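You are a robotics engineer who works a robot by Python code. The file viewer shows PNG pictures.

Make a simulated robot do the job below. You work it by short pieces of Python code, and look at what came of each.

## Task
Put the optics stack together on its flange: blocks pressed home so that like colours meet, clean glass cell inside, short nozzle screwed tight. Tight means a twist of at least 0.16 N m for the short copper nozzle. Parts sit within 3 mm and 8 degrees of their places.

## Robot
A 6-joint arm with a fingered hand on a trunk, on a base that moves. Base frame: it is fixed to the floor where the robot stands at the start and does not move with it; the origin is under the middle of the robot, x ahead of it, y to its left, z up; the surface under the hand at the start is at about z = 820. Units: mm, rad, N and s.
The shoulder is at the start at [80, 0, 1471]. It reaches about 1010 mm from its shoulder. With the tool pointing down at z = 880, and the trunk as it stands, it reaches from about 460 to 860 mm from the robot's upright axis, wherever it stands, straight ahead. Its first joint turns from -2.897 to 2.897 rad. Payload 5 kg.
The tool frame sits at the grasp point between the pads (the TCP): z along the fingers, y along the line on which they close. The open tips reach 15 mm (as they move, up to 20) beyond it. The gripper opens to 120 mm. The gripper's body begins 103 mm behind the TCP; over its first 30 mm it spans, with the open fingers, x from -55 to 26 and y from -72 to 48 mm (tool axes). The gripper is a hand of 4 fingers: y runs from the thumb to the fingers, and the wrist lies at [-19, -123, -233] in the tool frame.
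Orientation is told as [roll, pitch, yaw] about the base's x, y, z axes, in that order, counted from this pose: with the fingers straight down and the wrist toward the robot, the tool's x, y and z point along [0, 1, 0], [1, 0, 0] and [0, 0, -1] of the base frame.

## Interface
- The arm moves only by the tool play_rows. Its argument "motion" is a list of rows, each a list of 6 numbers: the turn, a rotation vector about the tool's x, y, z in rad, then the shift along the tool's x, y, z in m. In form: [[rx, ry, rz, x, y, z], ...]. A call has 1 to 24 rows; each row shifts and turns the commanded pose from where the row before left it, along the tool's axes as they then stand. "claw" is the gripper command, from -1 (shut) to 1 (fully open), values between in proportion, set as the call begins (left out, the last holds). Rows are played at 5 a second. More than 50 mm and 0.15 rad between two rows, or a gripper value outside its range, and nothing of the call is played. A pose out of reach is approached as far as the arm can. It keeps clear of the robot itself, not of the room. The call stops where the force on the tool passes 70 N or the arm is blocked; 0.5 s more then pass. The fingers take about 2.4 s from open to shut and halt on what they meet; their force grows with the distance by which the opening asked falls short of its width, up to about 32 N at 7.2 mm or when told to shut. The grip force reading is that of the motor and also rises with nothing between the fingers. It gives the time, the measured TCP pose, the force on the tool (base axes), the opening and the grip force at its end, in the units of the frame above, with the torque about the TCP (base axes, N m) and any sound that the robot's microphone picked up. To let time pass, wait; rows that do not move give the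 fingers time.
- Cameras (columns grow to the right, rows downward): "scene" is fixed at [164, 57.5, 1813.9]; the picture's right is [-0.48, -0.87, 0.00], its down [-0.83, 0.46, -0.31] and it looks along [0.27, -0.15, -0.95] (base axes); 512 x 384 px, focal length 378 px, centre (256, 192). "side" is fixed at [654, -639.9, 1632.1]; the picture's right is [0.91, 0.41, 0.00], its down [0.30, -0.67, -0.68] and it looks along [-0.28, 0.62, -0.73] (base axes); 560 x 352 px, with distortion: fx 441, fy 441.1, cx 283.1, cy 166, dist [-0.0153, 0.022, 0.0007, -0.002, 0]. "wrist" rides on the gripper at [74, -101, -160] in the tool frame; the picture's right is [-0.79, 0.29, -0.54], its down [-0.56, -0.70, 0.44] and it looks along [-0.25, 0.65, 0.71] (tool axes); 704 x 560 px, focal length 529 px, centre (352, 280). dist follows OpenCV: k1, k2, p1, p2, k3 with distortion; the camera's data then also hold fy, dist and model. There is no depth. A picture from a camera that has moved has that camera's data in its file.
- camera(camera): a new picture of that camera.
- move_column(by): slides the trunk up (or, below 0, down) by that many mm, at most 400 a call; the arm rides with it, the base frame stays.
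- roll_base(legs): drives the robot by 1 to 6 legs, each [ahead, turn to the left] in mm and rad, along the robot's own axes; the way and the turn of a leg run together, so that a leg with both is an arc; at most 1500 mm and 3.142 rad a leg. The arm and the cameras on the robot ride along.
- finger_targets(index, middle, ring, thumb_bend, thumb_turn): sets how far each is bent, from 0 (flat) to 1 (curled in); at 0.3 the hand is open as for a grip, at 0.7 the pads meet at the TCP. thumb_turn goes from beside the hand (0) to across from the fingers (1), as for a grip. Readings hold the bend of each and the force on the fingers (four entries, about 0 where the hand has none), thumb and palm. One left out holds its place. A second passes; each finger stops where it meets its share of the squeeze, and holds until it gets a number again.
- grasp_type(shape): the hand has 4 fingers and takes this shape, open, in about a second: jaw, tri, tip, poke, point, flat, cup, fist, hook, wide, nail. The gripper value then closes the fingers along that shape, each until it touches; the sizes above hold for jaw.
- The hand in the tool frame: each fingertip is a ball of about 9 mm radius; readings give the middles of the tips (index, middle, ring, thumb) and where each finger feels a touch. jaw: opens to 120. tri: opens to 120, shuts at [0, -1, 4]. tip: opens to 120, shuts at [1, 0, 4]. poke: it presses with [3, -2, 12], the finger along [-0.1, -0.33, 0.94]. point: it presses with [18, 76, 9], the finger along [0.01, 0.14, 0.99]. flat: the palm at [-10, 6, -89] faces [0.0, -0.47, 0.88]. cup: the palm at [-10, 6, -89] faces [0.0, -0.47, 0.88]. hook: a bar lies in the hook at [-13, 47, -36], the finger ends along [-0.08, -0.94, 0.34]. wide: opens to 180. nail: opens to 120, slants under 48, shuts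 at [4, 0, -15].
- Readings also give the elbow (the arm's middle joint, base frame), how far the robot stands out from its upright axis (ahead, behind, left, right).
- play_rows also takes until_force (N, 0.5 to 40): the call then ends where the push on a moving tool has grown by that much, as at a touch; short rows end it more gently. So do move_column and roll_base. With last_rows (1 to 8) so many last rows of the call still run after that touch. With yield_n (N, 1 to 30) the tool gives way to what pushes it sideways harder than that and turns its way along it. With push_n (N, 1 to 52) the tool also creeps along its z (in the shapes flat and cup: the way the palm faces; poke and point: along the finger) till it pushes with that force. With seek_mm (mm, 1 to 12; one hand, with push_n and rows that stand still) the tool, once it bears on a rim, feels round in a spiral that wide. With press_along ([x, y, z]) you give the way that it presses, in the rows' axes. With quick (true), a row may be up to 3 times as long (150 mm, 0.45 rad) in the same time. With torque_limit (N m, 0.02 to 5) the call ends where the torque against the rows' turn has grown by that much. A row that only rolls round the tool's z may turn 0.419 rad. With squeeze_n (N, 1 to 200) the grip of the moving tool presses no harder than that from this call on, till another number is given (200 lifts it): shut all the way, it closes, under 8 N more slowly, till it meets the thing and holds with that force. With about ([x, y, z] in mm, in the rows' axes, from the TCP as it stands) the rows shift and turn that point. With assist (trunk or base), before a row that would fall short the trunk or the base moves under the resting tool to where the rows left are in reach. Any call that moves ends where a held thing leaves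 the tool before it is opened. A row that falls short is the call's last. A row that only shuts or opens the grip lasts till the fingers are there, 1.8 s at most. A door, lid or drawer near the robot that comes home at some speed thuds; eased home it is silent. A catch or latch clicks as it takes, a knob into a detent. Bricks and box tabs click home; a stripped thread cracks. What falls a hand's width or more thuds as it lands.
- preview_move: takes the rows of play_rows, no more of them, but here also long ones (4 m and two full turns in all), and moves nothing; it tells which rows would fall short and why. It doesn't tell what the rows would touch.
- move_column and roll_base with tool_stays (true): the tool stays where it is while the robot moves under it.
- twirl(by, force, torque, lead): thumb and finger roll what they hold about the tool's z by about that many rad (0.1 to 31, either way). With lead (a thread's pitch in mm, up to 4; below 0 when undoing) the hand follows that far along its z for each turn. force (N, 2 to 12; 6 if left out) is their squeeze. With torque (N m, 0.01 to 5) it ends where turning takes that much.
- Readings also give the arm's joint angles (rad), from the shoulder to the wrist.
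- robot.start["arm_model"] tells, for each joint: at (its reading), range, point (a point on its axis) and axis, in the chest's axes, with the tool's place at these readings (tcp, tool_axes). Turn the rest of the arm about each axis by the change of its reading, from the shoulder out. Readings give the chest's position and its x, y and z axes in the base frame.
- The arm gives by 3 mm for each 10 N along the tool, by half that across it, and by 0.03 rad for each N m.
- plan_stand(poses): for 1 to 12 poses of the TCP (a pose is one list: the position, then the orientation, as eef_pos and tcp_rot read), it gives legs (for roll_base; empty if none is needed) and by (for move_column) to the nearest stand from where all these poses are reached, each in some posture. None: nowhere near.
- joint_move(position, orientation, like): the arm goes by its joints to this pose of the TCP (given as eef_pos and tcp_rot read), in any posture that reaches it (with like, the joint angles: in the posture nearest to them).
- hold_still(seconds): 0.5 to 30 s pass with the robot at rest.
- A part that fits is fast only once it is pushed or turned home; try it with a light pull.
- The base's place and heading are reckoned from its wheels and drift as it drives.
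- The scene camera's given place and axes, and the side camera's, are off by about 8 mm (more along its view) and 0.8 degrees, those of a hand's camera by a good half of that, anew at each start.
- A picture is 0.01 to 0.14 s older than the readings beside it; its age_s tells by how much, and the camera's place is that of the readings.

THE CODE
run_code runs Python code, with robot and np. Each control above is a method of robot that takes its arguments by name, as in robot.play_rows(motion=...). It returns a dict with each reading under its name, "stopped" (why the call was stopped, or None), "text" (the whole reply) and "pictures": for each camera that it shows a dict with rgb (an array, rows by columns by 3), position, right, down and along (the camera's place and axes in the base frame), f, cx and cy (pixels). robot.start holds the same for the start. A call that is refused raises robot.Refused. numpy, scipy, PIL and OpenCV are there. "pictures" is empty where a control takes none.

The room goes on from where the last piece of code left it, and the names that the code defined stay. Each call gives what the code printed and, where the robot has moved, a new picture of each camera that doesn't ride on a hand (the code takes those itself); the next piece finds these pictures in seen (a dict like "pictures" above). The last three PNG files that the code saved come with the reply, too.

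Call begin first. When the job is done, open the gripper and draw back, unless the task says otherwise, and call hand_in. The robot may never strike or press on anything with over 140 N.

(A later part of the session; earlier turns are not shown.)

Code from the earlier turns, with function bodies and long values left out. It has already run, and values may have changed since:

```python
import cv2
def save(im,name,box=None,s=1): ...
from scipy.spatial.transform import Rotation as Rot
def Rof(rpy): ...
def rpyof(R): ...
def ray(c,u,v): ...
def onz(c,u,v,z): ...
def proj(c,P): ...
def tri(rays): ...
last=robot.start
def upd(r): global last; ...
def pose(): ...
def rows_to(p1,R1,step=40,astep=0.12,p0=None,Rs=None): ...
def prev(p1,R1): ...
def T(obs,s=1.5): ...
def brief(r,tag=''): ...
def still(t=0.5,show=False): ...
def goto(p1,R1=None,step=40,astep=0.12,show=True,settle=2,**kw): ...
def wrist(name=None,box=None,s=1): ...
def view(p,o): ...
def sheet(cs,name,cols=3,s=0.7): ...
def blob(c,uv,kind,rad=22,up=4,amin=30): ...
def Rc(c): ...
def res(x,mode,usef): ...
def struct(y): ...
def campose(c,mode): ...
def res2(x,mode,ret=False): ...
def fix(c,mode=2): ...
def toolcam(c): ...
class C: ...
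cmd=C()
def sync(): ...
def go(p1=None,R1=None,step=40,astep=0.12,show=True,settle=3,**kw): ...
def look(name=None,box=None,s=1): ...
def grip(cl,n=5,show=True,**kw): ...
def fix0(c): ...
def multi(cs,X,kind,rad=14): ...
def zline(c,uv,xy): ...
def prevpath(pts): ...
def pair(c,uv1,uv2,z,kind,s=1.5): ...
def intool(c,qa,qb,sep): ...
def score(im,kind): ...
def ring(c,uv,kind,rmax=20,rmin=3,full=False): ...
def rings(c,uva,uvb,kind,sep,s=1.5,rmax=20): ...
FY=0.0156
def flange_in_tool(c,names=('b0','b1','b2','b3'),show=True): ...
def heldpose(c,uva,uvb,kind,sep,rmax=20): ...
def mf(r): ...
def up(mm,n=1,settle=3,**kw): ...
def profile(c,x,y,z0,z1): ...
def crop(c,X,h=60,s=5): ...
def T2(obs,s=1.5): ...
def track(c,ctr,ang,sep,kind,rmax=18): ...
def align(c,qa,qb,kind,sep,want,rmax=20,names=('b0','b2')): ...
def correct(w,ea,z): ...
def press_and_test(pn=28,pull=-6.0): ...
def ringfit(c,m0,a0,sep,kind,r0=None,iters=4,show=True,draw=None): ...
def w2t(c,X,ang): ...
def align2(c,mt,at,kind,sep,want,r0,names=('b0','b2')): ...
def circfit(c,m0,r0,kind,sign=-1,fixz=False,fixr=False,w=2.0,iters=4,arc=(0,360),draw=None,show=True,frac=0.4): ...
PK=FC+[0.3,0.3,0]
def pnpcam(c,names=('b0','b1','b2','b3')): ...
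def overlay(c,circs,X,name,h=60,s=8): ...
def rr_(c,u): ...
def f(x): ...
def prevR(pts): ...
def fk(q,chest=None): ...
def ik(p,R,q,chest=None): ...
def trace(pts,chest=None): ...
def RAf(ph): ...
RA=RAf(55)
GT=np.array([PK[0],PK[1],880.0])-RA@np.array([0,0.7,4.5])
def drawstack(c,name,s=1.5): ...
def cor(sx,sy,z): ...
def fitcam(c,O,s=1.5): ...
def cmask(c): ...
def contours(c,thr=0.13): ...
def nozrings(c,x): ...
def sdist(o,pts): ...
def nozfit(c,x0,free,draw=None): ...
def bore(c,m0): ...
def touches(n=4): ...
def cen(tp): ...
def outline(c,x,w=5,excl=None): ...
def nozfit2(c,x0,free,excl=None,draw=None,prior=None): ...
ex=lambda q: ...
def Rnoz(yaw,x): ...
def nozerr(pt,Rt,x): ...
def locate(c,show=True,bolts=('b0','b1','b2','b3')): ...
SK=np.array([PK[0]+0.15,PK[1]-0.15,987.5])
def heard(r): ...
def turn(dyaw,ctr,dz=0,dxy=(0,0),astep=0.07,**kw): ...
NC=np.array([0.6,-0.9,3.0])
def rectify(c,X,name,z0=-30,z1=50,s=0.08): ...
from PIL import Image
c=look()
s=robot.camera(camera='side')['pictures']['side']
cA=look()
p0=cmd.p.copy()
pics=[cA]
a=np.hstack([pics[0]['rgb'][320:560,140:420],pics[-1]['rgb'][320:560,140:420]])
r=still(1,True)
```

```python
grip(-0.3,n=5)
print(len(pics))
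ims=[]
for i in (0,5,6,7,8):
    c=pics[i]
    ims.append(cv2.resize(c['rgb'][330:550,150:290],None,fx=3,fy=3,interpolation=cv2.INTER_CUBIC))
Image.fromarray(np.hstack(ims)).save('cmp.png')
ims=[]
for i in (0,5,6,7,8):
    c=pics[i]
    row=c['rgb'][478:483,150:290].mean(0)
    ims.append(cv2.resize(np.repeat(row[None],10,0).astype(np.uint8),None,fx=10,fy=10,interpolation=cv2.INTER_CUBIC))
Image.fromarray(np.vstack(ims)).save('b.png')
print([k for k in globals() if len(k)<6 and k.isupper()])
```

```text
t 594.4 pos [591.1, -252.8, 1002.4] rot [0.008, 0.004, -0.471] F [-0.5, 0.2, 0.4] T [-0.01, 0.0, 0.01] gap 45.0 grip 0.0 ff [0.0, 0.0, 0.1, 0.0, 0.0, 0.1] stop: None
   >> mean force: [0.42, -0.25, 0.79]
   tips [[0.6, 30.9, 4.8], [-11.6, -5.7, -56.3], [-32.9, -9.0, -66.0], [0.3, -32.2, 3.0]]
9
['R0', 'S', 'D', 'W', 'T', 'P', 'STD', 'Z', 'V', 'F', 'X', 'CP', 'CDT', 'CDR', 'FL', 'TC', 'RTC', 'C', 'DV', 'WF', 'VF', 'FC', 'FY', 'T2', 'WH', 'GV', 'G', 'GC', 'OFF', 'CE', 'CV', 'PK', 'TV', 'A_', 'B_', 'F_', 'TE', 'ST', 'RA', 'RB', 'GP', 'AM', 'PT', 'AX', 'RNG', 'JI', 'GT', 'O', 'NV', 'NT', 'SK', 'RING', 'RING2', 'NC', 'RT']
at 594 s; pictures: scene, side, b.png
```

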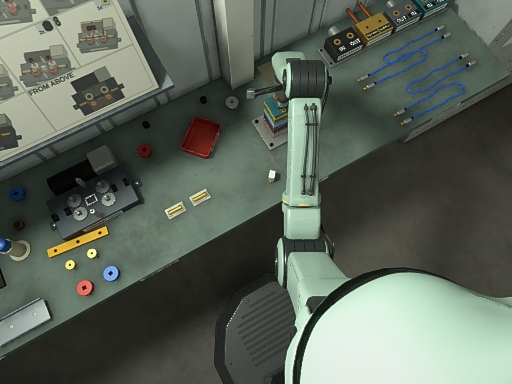

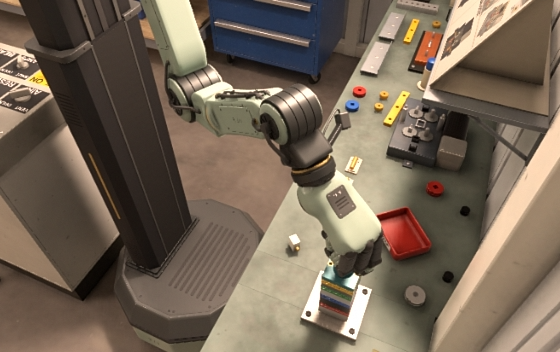

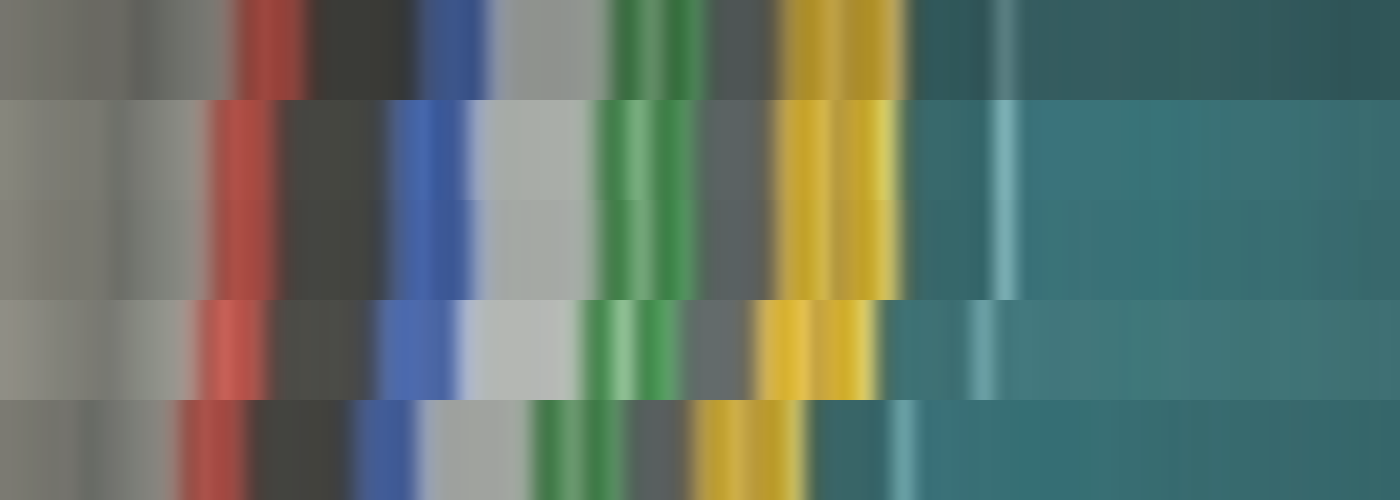

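```python
ims=[]
for i in (0,6,7):
    c=pics[i]
    ims.append(cv2.resize(c['rgb'][350:540,150:260],None,fx=5,fy=5,interpolation=cv2.INTER_CUBIC))
Image.fromarray(np.hstack(ims)).save('a.png')
ims=[]
for i in range(9):
    c=pics[i]
    row=c['rgb'][438:443,150:290].mean(0)
    ims.append(cv2.resize(np.repeat(row[None],8,0).astype(np.uint8),None,fx=10,fy=10,interpolation=cv2.INTER_CUBIC))
Image.fromarray(np.vstack(ims)).save('b.png')
```

```text
at 594 s; pictures: a.png, b.png
```

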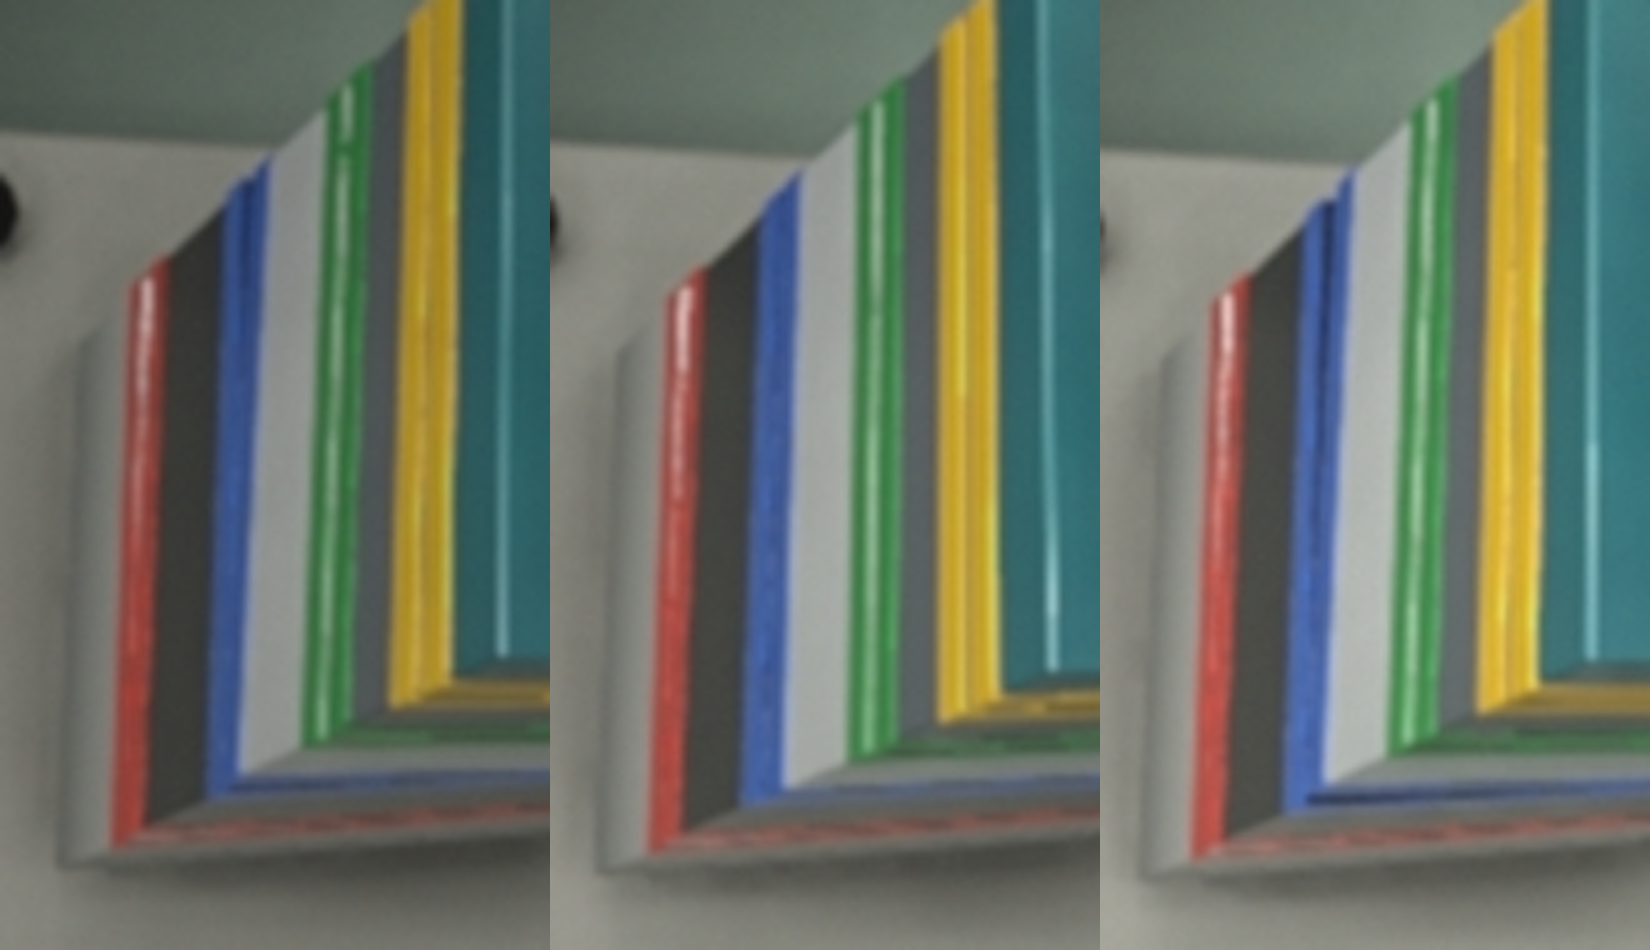

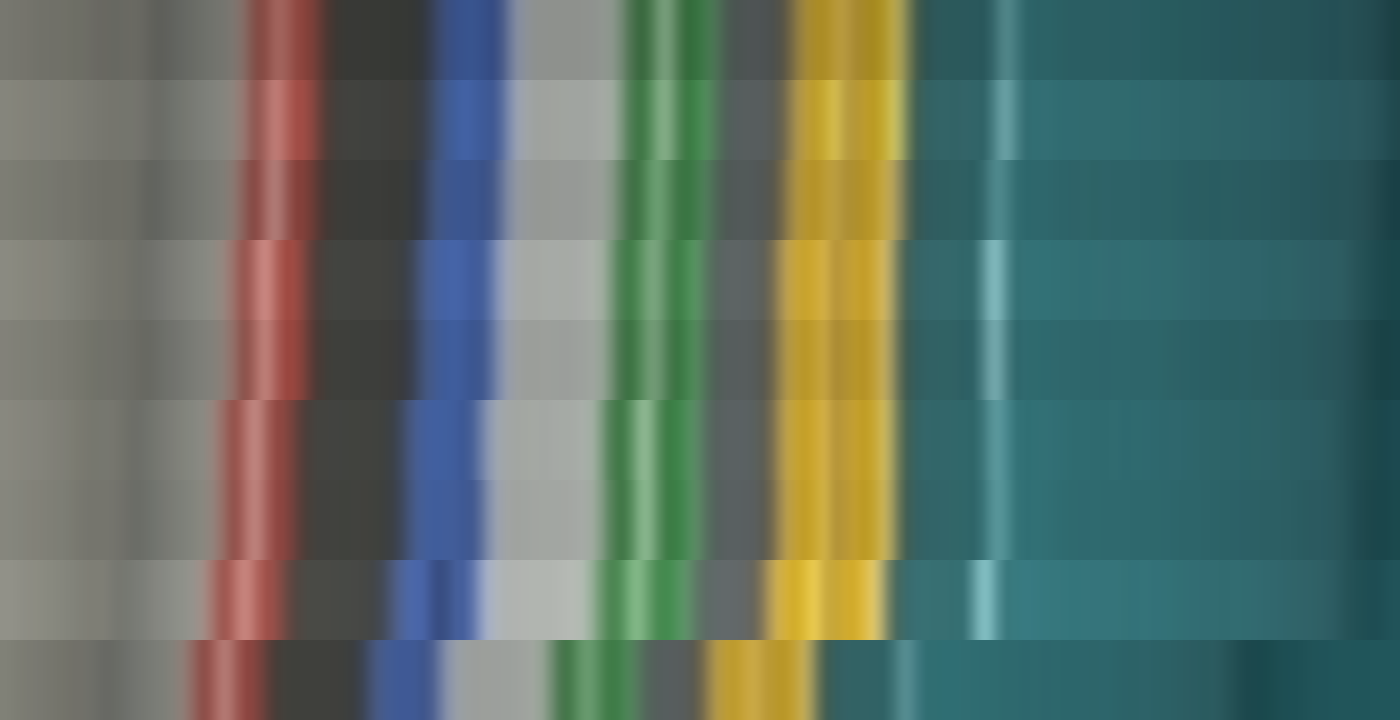

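```python
sync()
go(cmd.p+[0,0,55],step=15)
r=upd(robot.grasp_type(shape='tri'))
grip(-0.2,n=5)
go(None,[0,0,0.1])
c=look('w.png')
pt,Rt=locate(c)
```

```text
 t 596.4 pos [590.9, -254.1, 1058.6] rot [0.008, 0.004, -0.471] F [-0.3, 0.1, 0.3] T [-0.01, 0.01, 0.0] gap 45.0 grip 0.0 ff [0.0, 0.0, 0.0, 0.0, 0.1, 0.0] stop: None
   >> mean force: [-0.46, 0.14, 0.04]
 t 600.2 pos [591.0, -254.2, 1058.5] rot [0.008, 0.004, -0.471] F [0.0, 0.1, 0.1] T [-0.02, 0.01, -0.01] gap 47.8 grip 0.0 ff [0.0, 0.0, 0.1, 0.0, 0.0, 0.0] stop: None
   >> mean force: [0.08, -0.05, 0.16]
   tips [[11.2, 32.9, 5.9], [-10.7, 33.1, 3.8], [-33.9, -7.5, -64.7], [-0.4, -33.3, 2.9]]
 t 602.3 pos [591.3, -253.9, 1058.1] rot [0.003, 0.004, 0.099] F [0.0, -0.3, 0.2] T [-0.04, 0.01, 0.0] gap 47.8 grip 0.0 ff [0.0, 0.0, 0.0, 0.1, 0.1, 0.0] stop: None
   >> mean force: [0.1, 0.03, 0.05]
n 3 corr [-0.15 -0.15  0.28  2.55 -1.53 -0.28] res [-0.  -0.5 -0.3 -0.1  0.2  0.4] TCP [ 591.43 -253.35 1057.99]
at 603 s; pictures: scene, side, w.png
```

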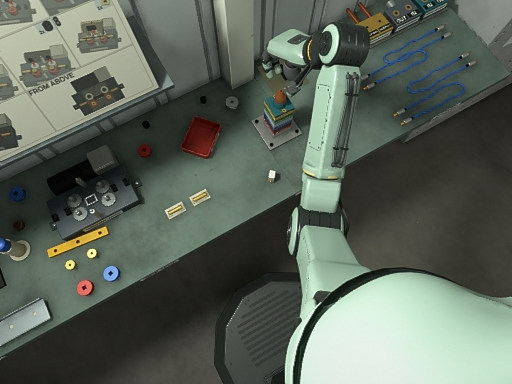

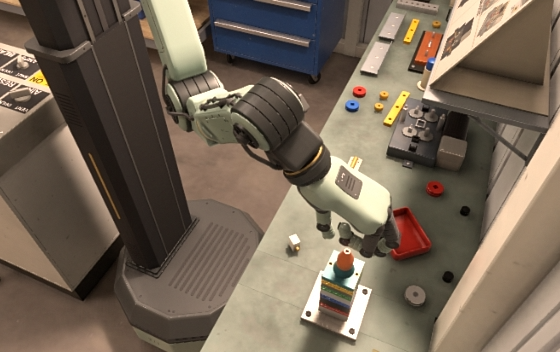

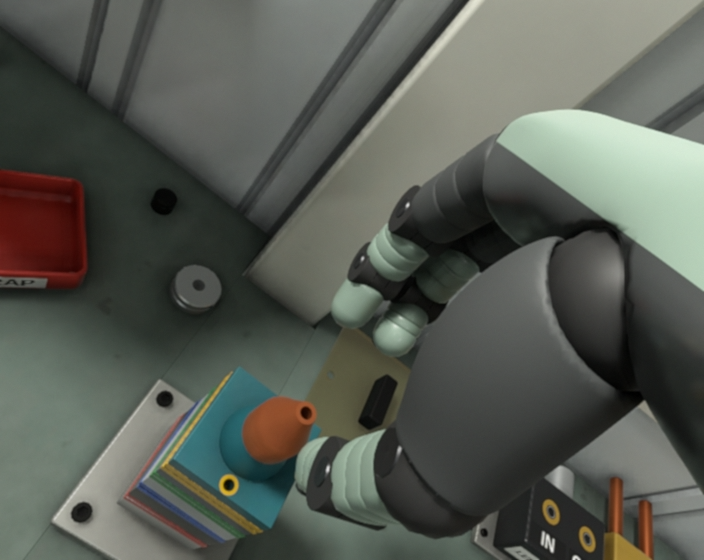

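```python
R1=Rof([0,0,0.1])
tgt=np.r_[SK[:2],993.5]-R1@np.r_[NC[:2],0]
print(tgt)
go(tgt+[0,0,25],R1,step=15,until_force=3)
go(tgt,R1,step=5,until_force=3)
c=look('w.png')
pt,Rt=locate(c)
x0=np.r_[Rt.T@(np.r_[SK[:2],980.]-pt),0,0,13.8,38]
print(x0)
print('ex' in globals())
x=nozfit2(c,x0,[0,1,2],lambda uv: uv[1]>405 or uv[0]>400,draw='a.png')
print(pt+Rt@x[:3])
```

```text
[ 593.41 -252.98  993.5 ]
 t 605.1 pos [594.7, -254.7, 1018.1] rot [0.003, 0.004, 0.099] F [0.0, -0.1, 0.2] T [0.03, 0.0, 0.0] gap 47.8 grip 0.1 ff [0.0, 0.1, 0.1, 0.0, 0.0, 0.0] stop: None
   >> mean force: [-0.16, 0.35, 0.2]
 t 606.9 pos [593.8, -252.3, 993.7] rot [0.003, 0.004, 0.099] F [0.0, 0.3, -0.4] T [-0.02, 0.0, 0.03] gap 47.8 grip 0.0 ff [0.0, 0.0, 0.0, 0.1, 0.0, 0.0] stop: None
   >> mean force: [0.03, -0.09, -0.1]
n 3 corr [-0.88 -1.45  0.28  3.02 -2.48 -1.32] res [-0.  -0.7 -0.3 -0.   0.2  0.6] TCP [ 593.18 -253.27  993.98]
[ 0.79 -0.64 13.98  0.    0.   13.8  38.  ]
True
noz base [ 1.23 -1.9  12.  ] band [ 1.23 -1.9   0.5 ] tilt deg [0. 0.] R,H [13.8 38. ] n 71 mad 0.21
[ 591.16 -252.17  981.98]
at 607 s; pictures: scene, side, w.png, a.png
```

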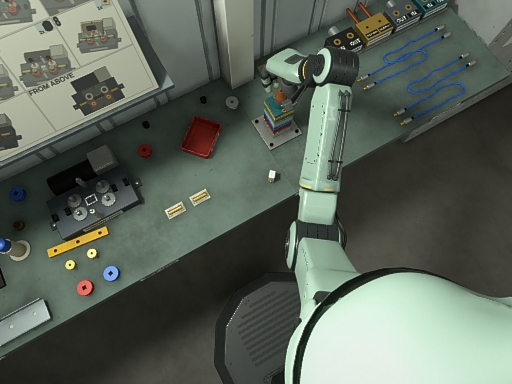

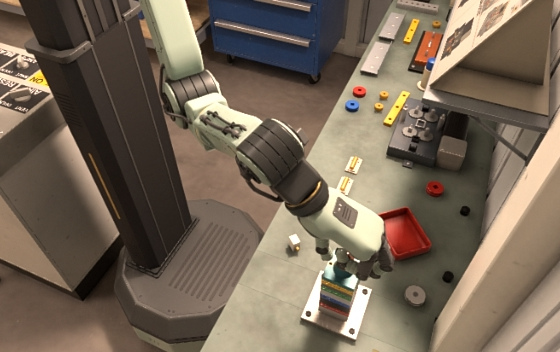

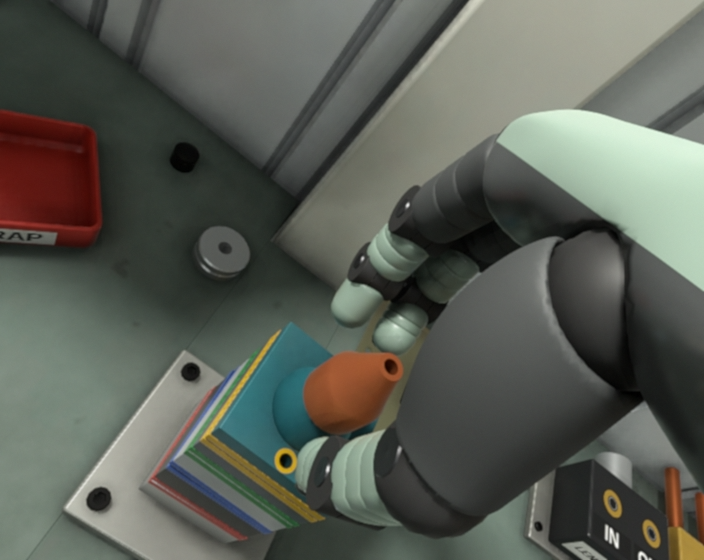

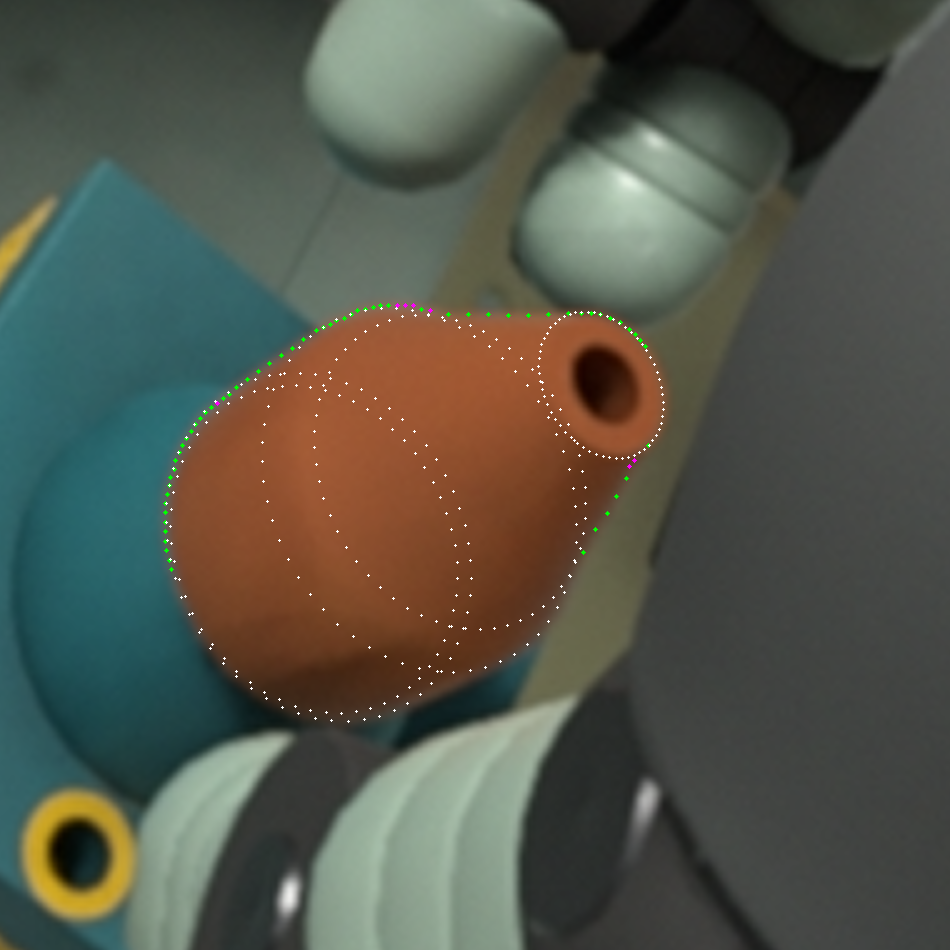

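```python
r=grip(-1,n=8,squeeze_n=6)
print(r.get('touch'))
r=still(0.7,True)
```

```text
t 610.2 pos [593.8, -251.9, 994.0] rot [0.003, 0.004, 0.099] F [1.3, -0.8, 0.5] T [0.02, 0.01, -0.01] gap 16.8 grip 4.6 ff [3.6, 2.3, 0.0, 0.1, 4.9, 0.1] stop: None
   >> mean force: [0.3, -0.17, 0.31] | touch: [[8.6, 8.3, 5.4], [-7.4, 8.9, 3.9], -, [-0.2, -16.0, 4.1]]
   tips [[11.7, 14.6, 6.0], [-11.2, 14.8, 3.7], [-33.1, -6.7, -73.4], [-0.3, -24.3, 4.1]]
[[8.6, 8.3, 5.4], [-7.4, 8.9, 3.9], None, [-0.2, -16.0, 4.1]]
still t 610.9 pos [593.9, -251.9, 994.0] rot [0.003, 0.004, 0.099] F [-0.1, -0.9, -0.4] T [0.0, 0.0, 0.02] gap 16.8 grip 4.4 ff [3.7, 2.3, 0.1, 0.0, 4.8, 0.0] stop: None
   >> mean force: [0.92, -0.29, 0.81] | touch: [[8.1, 7.7, 5.5], [-7.4, 8.3, 3.4], -, [0.2, -15.9, 4.0]]
at 611 s; pictures: scene, side
```

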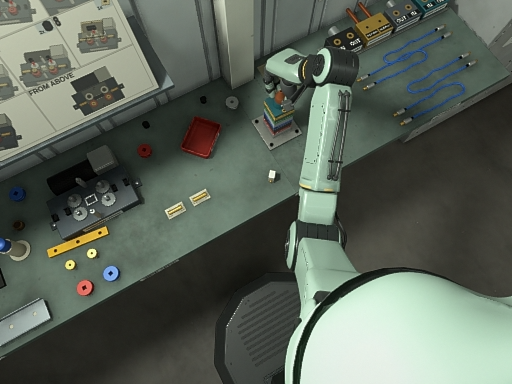

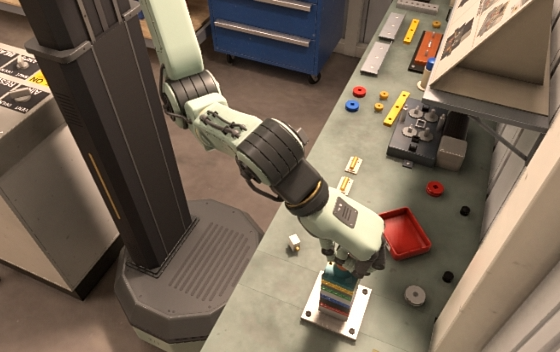

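```python
def rd(t=0.8):
    r=still(t); print('   F',r['mean force'],'T',r['torque'],'ff',r['finger forces'],'yaw',r['tcp_rot'],'touch',r.get('touch'),heard(r)); return r
for sq in (10,15,20):
    r=grip(-1,n=4,squeeze_n=sq,show=False); print(sq,heard(r))
    r=rd()
    if np.linalg.norm(mf(r)[:2])>1.8: break
```

```text
10 []
   F [1.25, -1.29, 0.6] T [0.01, -0.03, -0.04] ff [4.8, 3.1, 0.0, 0.0, 6.9, 0.0] yaw [0.003, 0.004, 0.099] touch [[9.0, 7.8, 6.2], [-7.2, 8.5, 5.5], None, [0.1, -14.5, 4.2]] []
15 []
   F [0.36, -0.43, 1.31] T [-0.04, 0.0, 0.03] ff [6.3, 4.0, 0.0, 0.1, 10.6, 0.1] yaw [0.003, 0.004, 0.099] touch [[8.3, 7.9, 6.6], [-8.5, 8.3, 4.5], None, [0.9, -15.6, 3.7]] []
20 []
   F [0.45, -0.7, 0.86] T [0.01, -0.01, 0.02] ff [8.0, 5.3, 0.0, 0.0, 13.6, 0.0] yaw [0.003, 0.004, 0.099] touch [[9.3, 8.1, 5.4], [-7.8, 8.1, 4.7], None, [0.0, -15.6, 4.5]] []
at 616 s; pictures: scene, side
```

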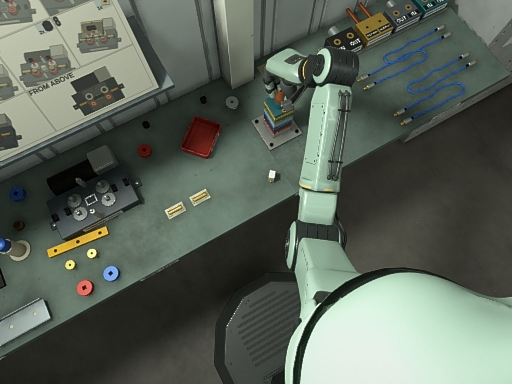

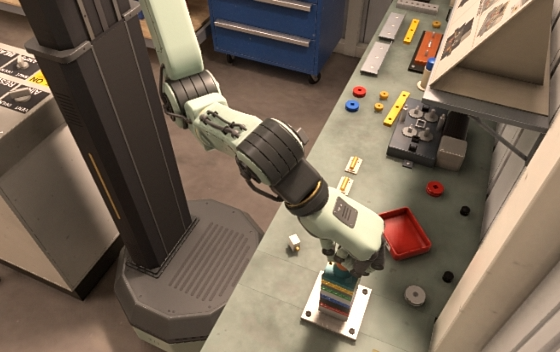

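```python
NC2=np.array([0.3,-2.4,4.])
def avgT(n=4):
    Ts=[];Fs=[];H=[]
    for i in range(n):
        r=still(0.5);Ts.append(r['torque']);Fs.append(r['mean force']);H+=heard(r)
    T_=np.mean(Ts,0);F_m=np.mean(Fs,0)
    print('   avg T',T_.round(3),'F',F_m.round(2),'ff',r['finger forces'],'touch',r.get('touch'),H)
    return T_,F_m,H
T0,F0,_=avgT(4)
tp=[look()]
for k in range(5):
    r=turn(-0.06,NC2,astep=0.02)
    T_,F_m,H=avgT(3)
    if heard(r) or H or T_[2]>0.12 or np.linalg.norm(F_m[:2])>2.0: break
tp.append(look())
a=np.hstack([q['rgb'][300:560,120:420] for q in tp])
Image.fromarray(a).resize((1800,780),Image.BICUBIC).save('a.png')
```

```text
avg T [ 0.   -0.01 -0.04] F [ 0.26 -0.78  0.79] ff [8.0, 5.3, 0.0, 0.0, 13.7, 0.1] touch [[8.7, 7.8, 5.4], [-7.7, 8.5, 5.7], None, [0.1, -16.7, 5.1]] []
yaw 0.043 z 993.6 F [-0.11, -0.29, 0.18] T [0.0, -0.05, 0.04] []
   avg T [0.02 0.01 0.07] F [-0.19  0.4   0.04] ff [12.5, 8.5, 0.1, 0.0, 19.4, 0.0] touch [[7.8, 8.2, 4.6], [-9.1, 7.7, 4.0], None, [0.0, -16.2, 3.2]] []
yaw -0.018 z 993.6 F [-0.23, 0.9, 0.24] T [0.02, 0.03, 0.15] []
   avg T [ 0.04 -0.02  0.16] F [-0.55  0.49  0.33] ff [13.4, 8.0, 0.1, 0.1, 21.2, 0.1] touch [[7.5, 8.7, 5.0], [-9.2, 7.9, 4.3], None, [0.0, -15.5, 2.9]] []
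at 625 s; pictures: scene, side, a.png
```

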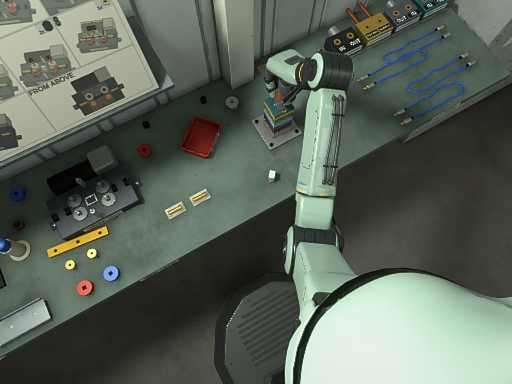

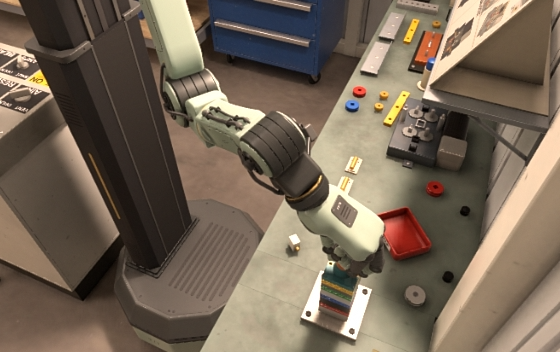

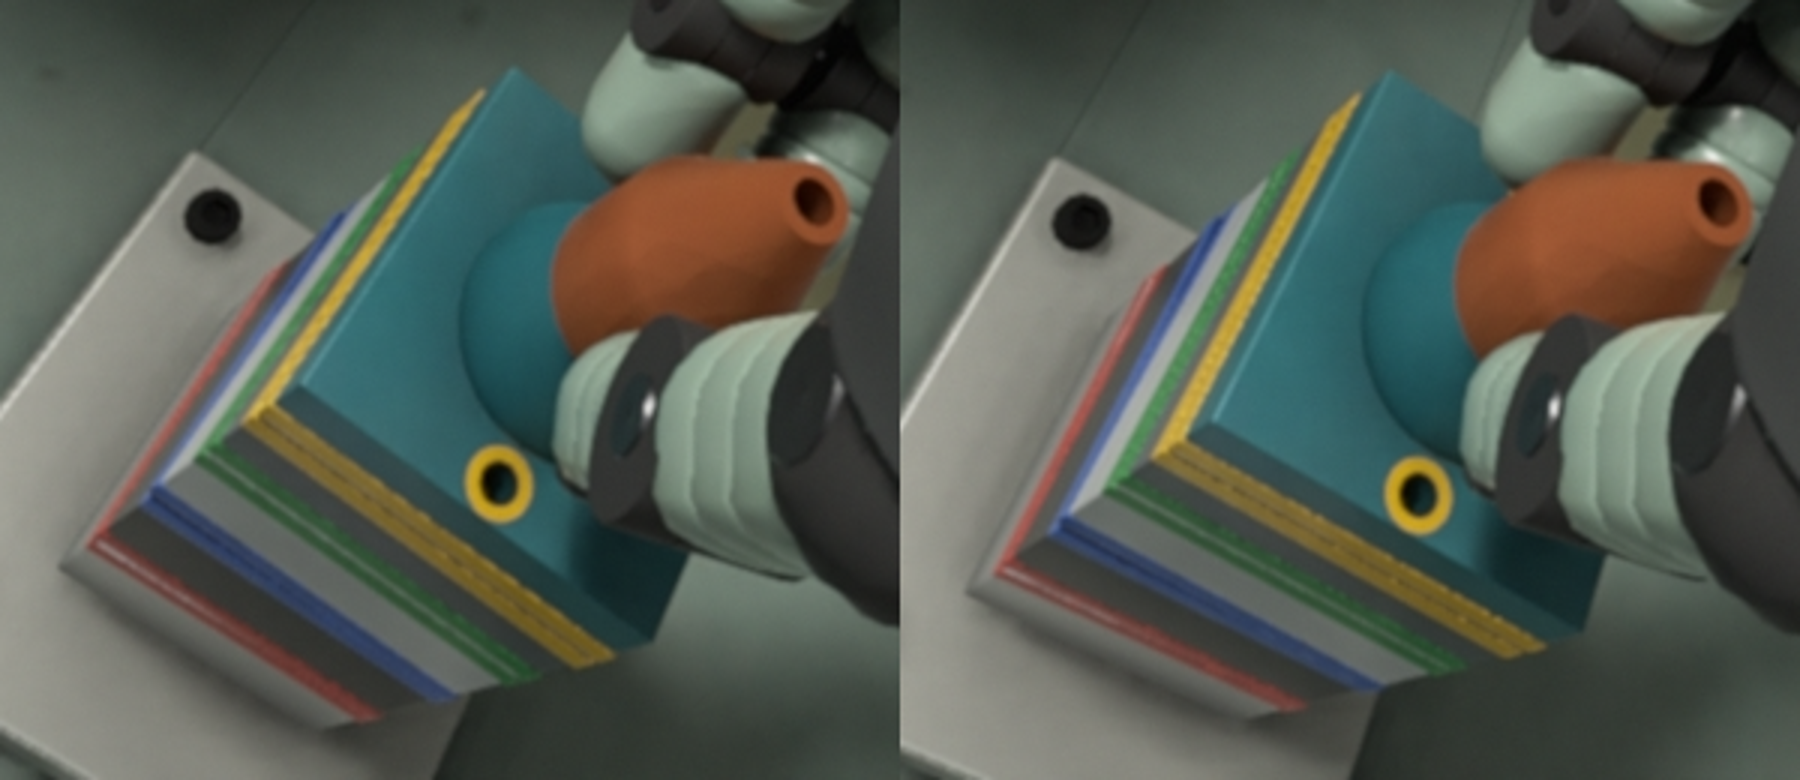

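```python
for k in range(6):
    r=turn(-0.025,NC2,astep=0.0125)
    T_,F_m,H=avgT(4)
    if heard(r) or H or T_[2]>0.22 or np.linalg.norm(F_m[:2])>2.0: break
tp.append(look())
a=np.hstack([q['rgb'][300:560,120:420] for q in tp[-2:]])
Image.fromarray(a).resize((1800,780),Image.BICUBIC).save('a.png')
```

```text
yaw -0.037 z 993.6 F [-0.58, -0.14, 0.23] T [0.02, -0.02, 0.22] []
   avg T [ 0.03 -0.01  0.21] F [-0.2   0.27  0.05] ff [15.3, 8.1, 0.1, 0.0, 21.3, 0.0] touch [[8.1, 8.1, 4.9], [-9.8, 8.6, 4.0], None, [1.3, -16.0, 4.1]] []
yaw -0.067 z 993.4 F [-0.59, -0.95, 0.01] T [0.03, -0.04, 0.22] ['heard: pop']
   avg T [-0.01 -0.03  0.21] F [-1.34 -1.18 -0.04] ff [13.0, 7.9, 0.0, 0.0, 20.7, 0.0] touch [[8.0, 8.7, 5.3], [-9.3, 8.4, 5.5], None, [1.3, -16.1, 3.7]] []
at 633 s; pictures: scene, side, a.png
```

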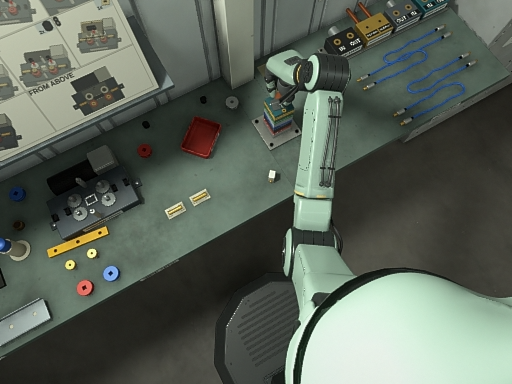

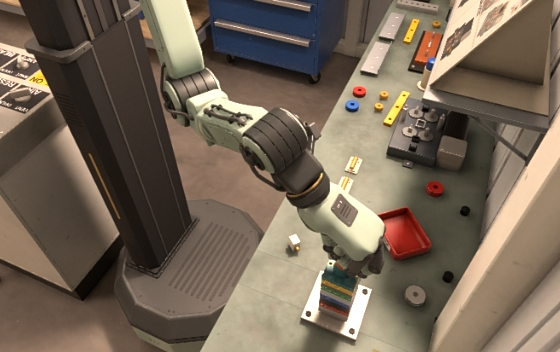

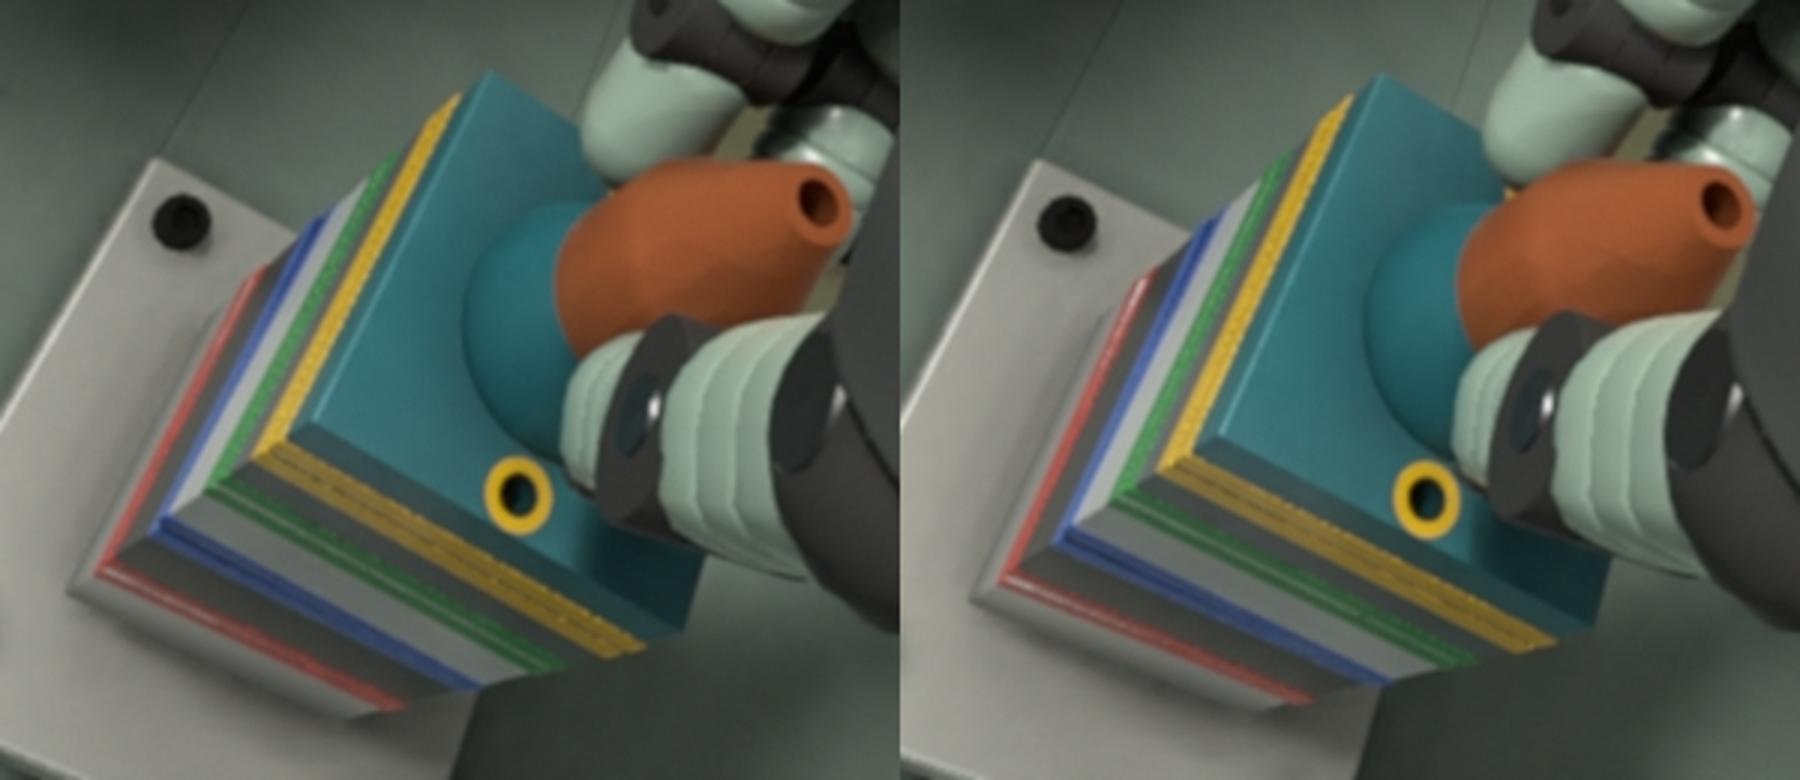

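```python
r=grip(-0.2,n=6)
go(cmd.p+[0,0,65],step=15,until_force=3)
go([520,-290,1060],[0,-0.3,0])
go([520,-310,965],[0,-0.62,0],until_force=3)
c=look('w.png')
rectify(c,np.r_[SK[:2],980.],'b.png')
```

```text
t 635.1 pos [594.8, -252.8, 993.5] rot [-0.002, 0.005, -0.074] F [0.3, -0.2, -0.7] T [0.02, 0.03, 0.03] gap 48.8 grip 0.0 ff [0.0, 0.1, 0.0, 0.0, 0.0, 0.0] stop: None
   >> mean force: [-0.21, -0.59, 0.06]
   tips [[12.0, 33.0, 5.4], [-11.0, 32.9, 4.4], [-33.0, -8.3, -65.1], [-0.1, -34.3, 4.4]]
 t 638.5 pos [594.1, -252.6, 1058.4] rot [-0.002, 0.005, -0.074] F [-0.3, -0.2, 0.1] T [0.01, 0.0, 0.01] gap 48.8 grip 0.0 ff [0.0, 0.1, 0.0, 0.1, 0.1, 0.0] stop: None
   >> mean force: [-0.09, 0.1, 0.12]
 t 639.8 pos [522.2, -287.1, 1060.6] rot [0.002, -0.3, -0.002] F [0.8, -0.2, -0.1] T [0.0, 0.02, 0.01] gap 48.8 grip 0.1 ff [0.0, 0.0, 0.1, 0.0, 0.0, 0.0] stop: None
   >> mean force: [-0.4, 0.04, 0.46]
 t 644.5 pos [522.4, -309.7, 964.4] rot [-0.003, -0.62, 0.004] F [0.2, 0.8, 0.6] T [0.0, -0.03, 0.0] gap 48.8 grip 0.0 ff [0.1, 0.0, 0.0, 0.0, 0.0, 0.0] stop: None
   >> mean force: [0.03, -0.07, -0.03]
elev 12.691215479609104
at 645 s; pictures: scene, side, w.png, b.png
```

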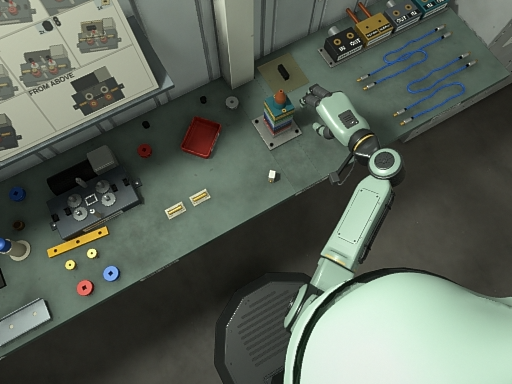

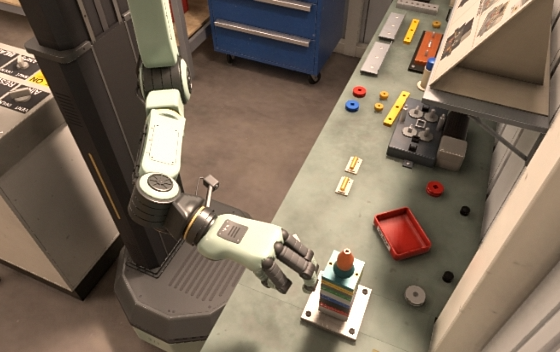

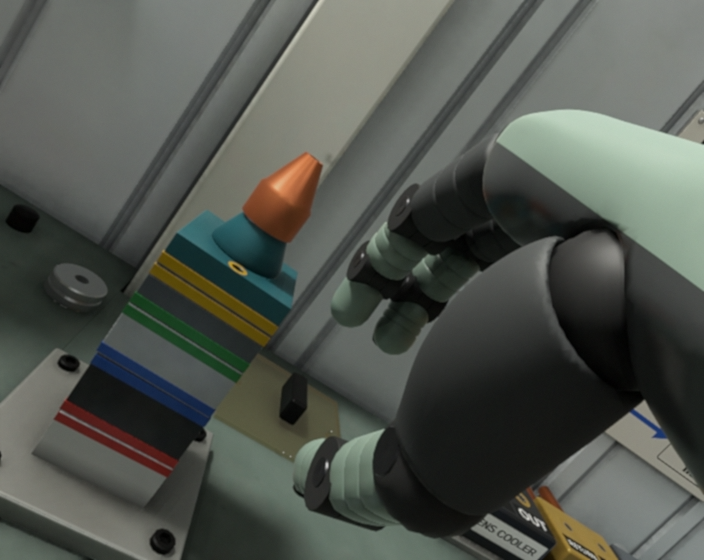

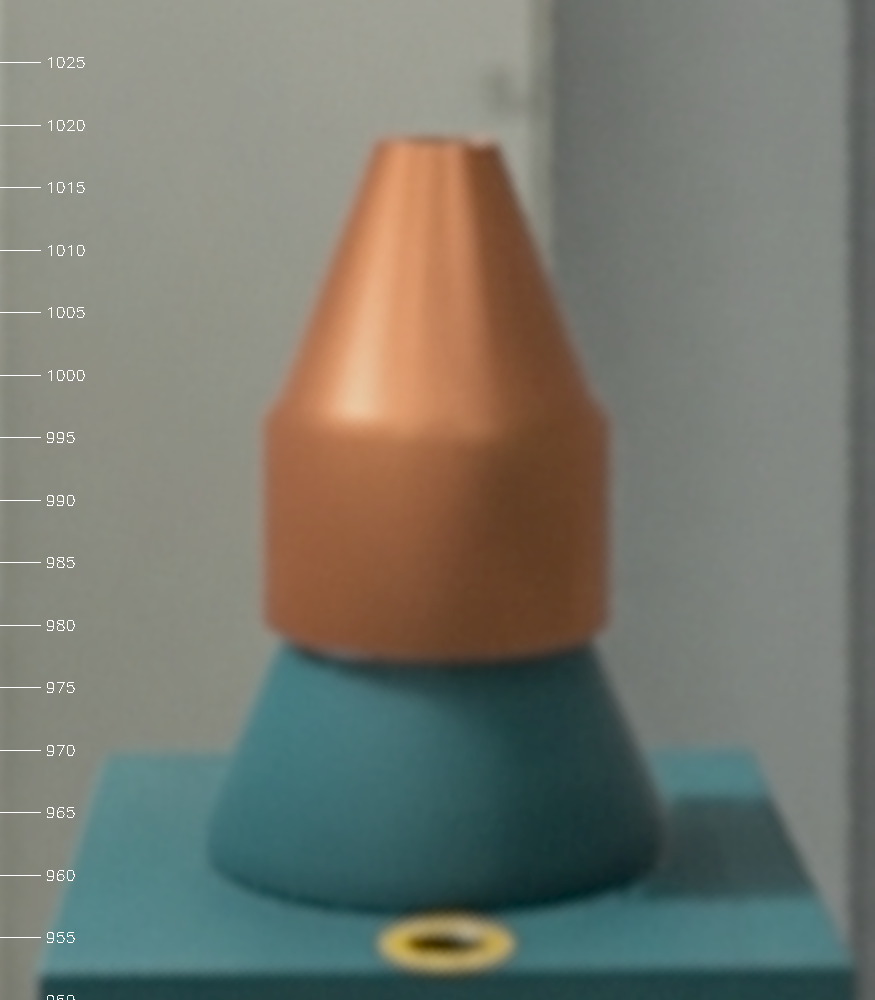

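```python
def face(c,name,s=0.12):
    Rf=Rot.from_rotvec([0,0,FY]).as_matrix()
    a,b=np.meshgrid(np.arange(48,-48,-s),np.arange(968,850,-s))
    X=np.r_[PK[:2],0]+Rf@np.array([-HW,0,0])+a[...,None]*(Rf@[0,1,0])+b[...,None]*np.array([0,0,1.])
    uv=proj(c,X)
    im=cv2.remap(c['rgb'],(uv[...,0]-.5).astype(np.float32),(uv[...,1]-.5).astype(np.float32),cv2.INTER_CUBIC)
    im=(255*(im/255.)**0.7).astype(np.uint8)
    for k in range(855,968,10): y=int((968-k)/s);cv2.line(im,(0,y),(30,y),(255,255,255),1);cv2.putText(im,str(k),(35,y+5),0,0.5,(255,255,255))
    if name: Image.fromarray(im).save(name)
    return im
HW=32
face(c,'a.png'); cside0=c
print(PK,GT,RA)
```

```text
[ 592.3  -252.32  862.4 ] [ 588.61 -251.68  882.58] [[ 0.57  0.02  0.82]
 [ 0.01 -1.    0.01]
 [ 0.82  0.   -0.57]]
at 645 s; pictures: a.png
```

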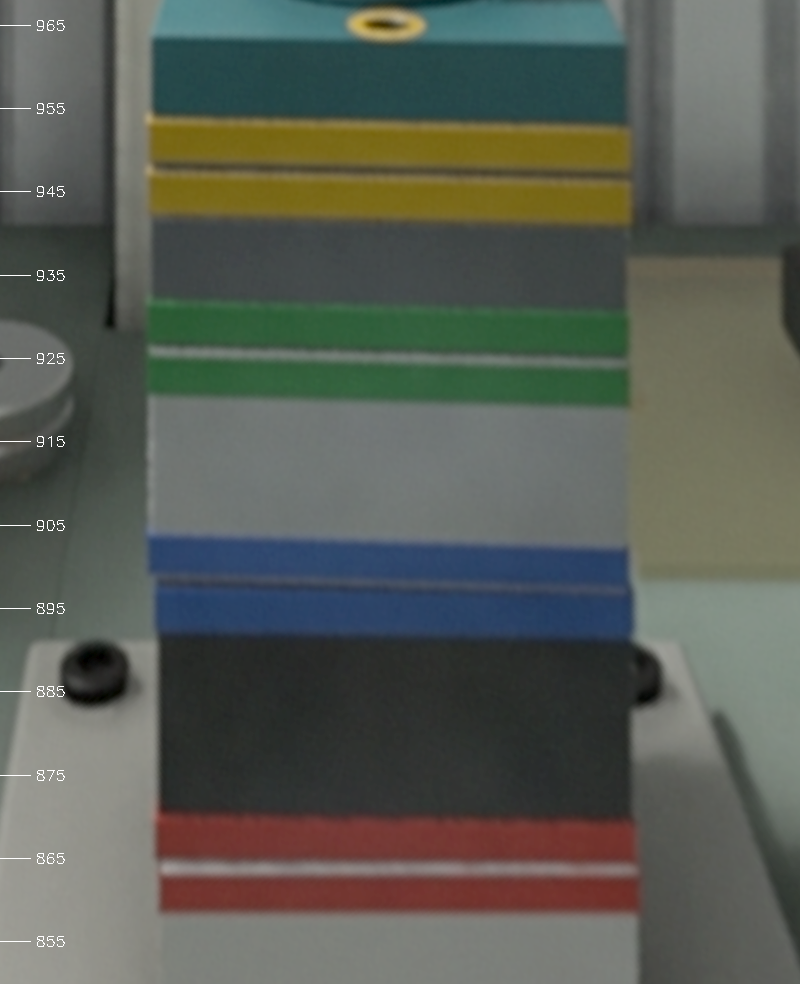

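```python
RA=RAf(55)
print(prevR([([515,-295,1060],[0,-0.3,0]),([525,-252,1065],[0,0,-0.8]),([525,-252,1045],RA),([535,-252,925],RA),([565,GT[1],895],RA),(GT,RA)]))
go([515,-300,1060],[0,-0.4,0])
go([525,-252,1065],[0,0,-0.8])
grip(0.45,n=3,show=False)
go([525,-252,1045],RA)
c=look('w.png')
```

```text
(14, 'every row is in reach')
 t 646.2 pos [516.5, -298.5, 1060.6] rot [-0.003, -0.394, -0.001] F [-1.1, 0.5, -0.5] T [-0.01, 0.0, -0.01] gap 48.8 grip 0.0 ff [0.0, 0.2, 0.1, 0.0, 0.0, 0.0] stop: None
   >> mean force: [-0.12, 0.34, 0.15]
 t 648.5 pos [525.6, -250.1, 1066.0] rot [0.0, 0.002, -0.802] F [0.6, 0.6, 1.0] T [-0.02, -0.02, -0.01] gap 48.8 grip 0.0 ff [0.1, 0.1, 0.0, 0.0, 0.0, 0.1] stop: None
   >> mean force: [0.13, 0.19, -0.65]
 t 653.0 pos [524.6, -251.6, 1044.2] rot [0.954, 0.002, -1.554] F [-0.8, -0.8, 0.2] T [-0.02, -0.01, 0.01] gap 85.5 grip 0.1 ff [0.1, 0.1, 0.0, 0.0, 0.1, 0.0] stop: None
   >> mean force: [0.03, 0.19, -0.14]
at 654 s; pictures: scene, side, w.png
```

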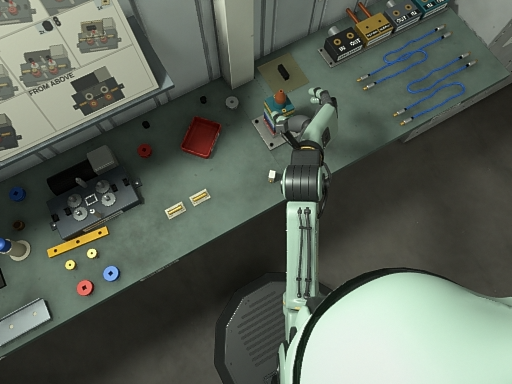

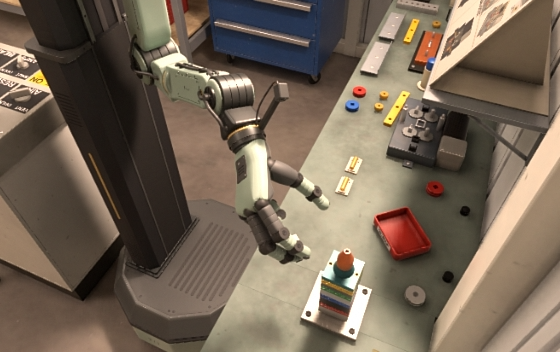

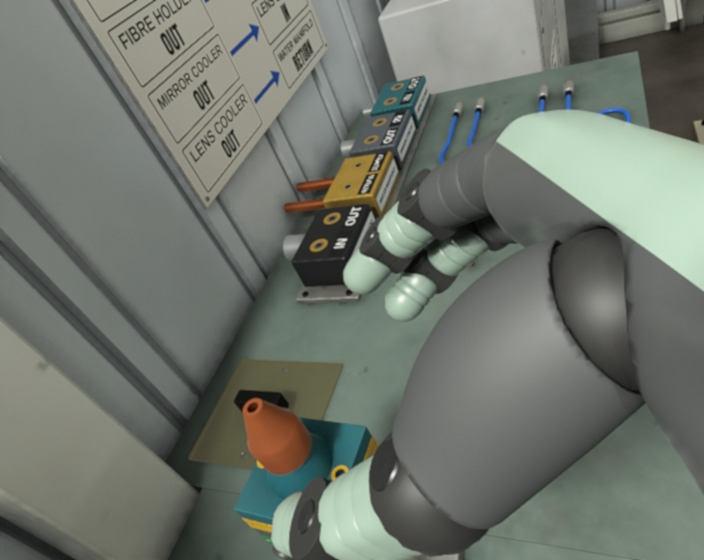

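```python
for p_ in ([540,-252,925],[565,GT[1],895],GT+[-2,-0.3,0.5]):
    r=go(np.array(p_,float),RA,step=10,until_force=3)
    if r['bad']: break
c=look('w.png'); print(last['fingertips'])
```

```text
t 659.1 pos [539.4, -251.6, 924.0] rot [0.954, 0.002, -1.554] F [0.0, -1.2, 0.0] T [0.0, 0.02, -0.01] gap 85.5 grip 0.1 ff [0.1, 0.0, 0.1, 0.0, 0.1, 0.1] stop: None
   >> mean force: [0.0, -0.39, -0.45]
 t 661.4 pos [566.0, -250.6, 895.8] rot [0.954, 0.002, -1.554] F [0.0, 0.6, 0.0] T [0.0, -0.02, 0.0] gap 85.5 grip 0.1 ff [0.0, 0.0, 0.0, 0.0, 0.0, 0.0] stop: None
   >> mean force: [-0.08, 0.52, 0.12]
 t 663.2 pos [585.7, -251.3, 882.8] rot [0.954, 0.002, -1.554] F [0.0, 0.5, 0.8] T [-0.02, -0.01, 0.0] gap 85.5 grip 0.0 ff [0.1, 0.0, 0.0, 0.0, 0.0, 0.1] stop: None
   >> mean force: [0.13, 0.2, 0.43]
[[12.7, 52.1, 5.1], [-11.1, 51.9, 4.2], [-33.0, -8.3, -65.1], [0.0, -54.2, 3.3]]
at 664 s; pictures: scene, side, w.png
```

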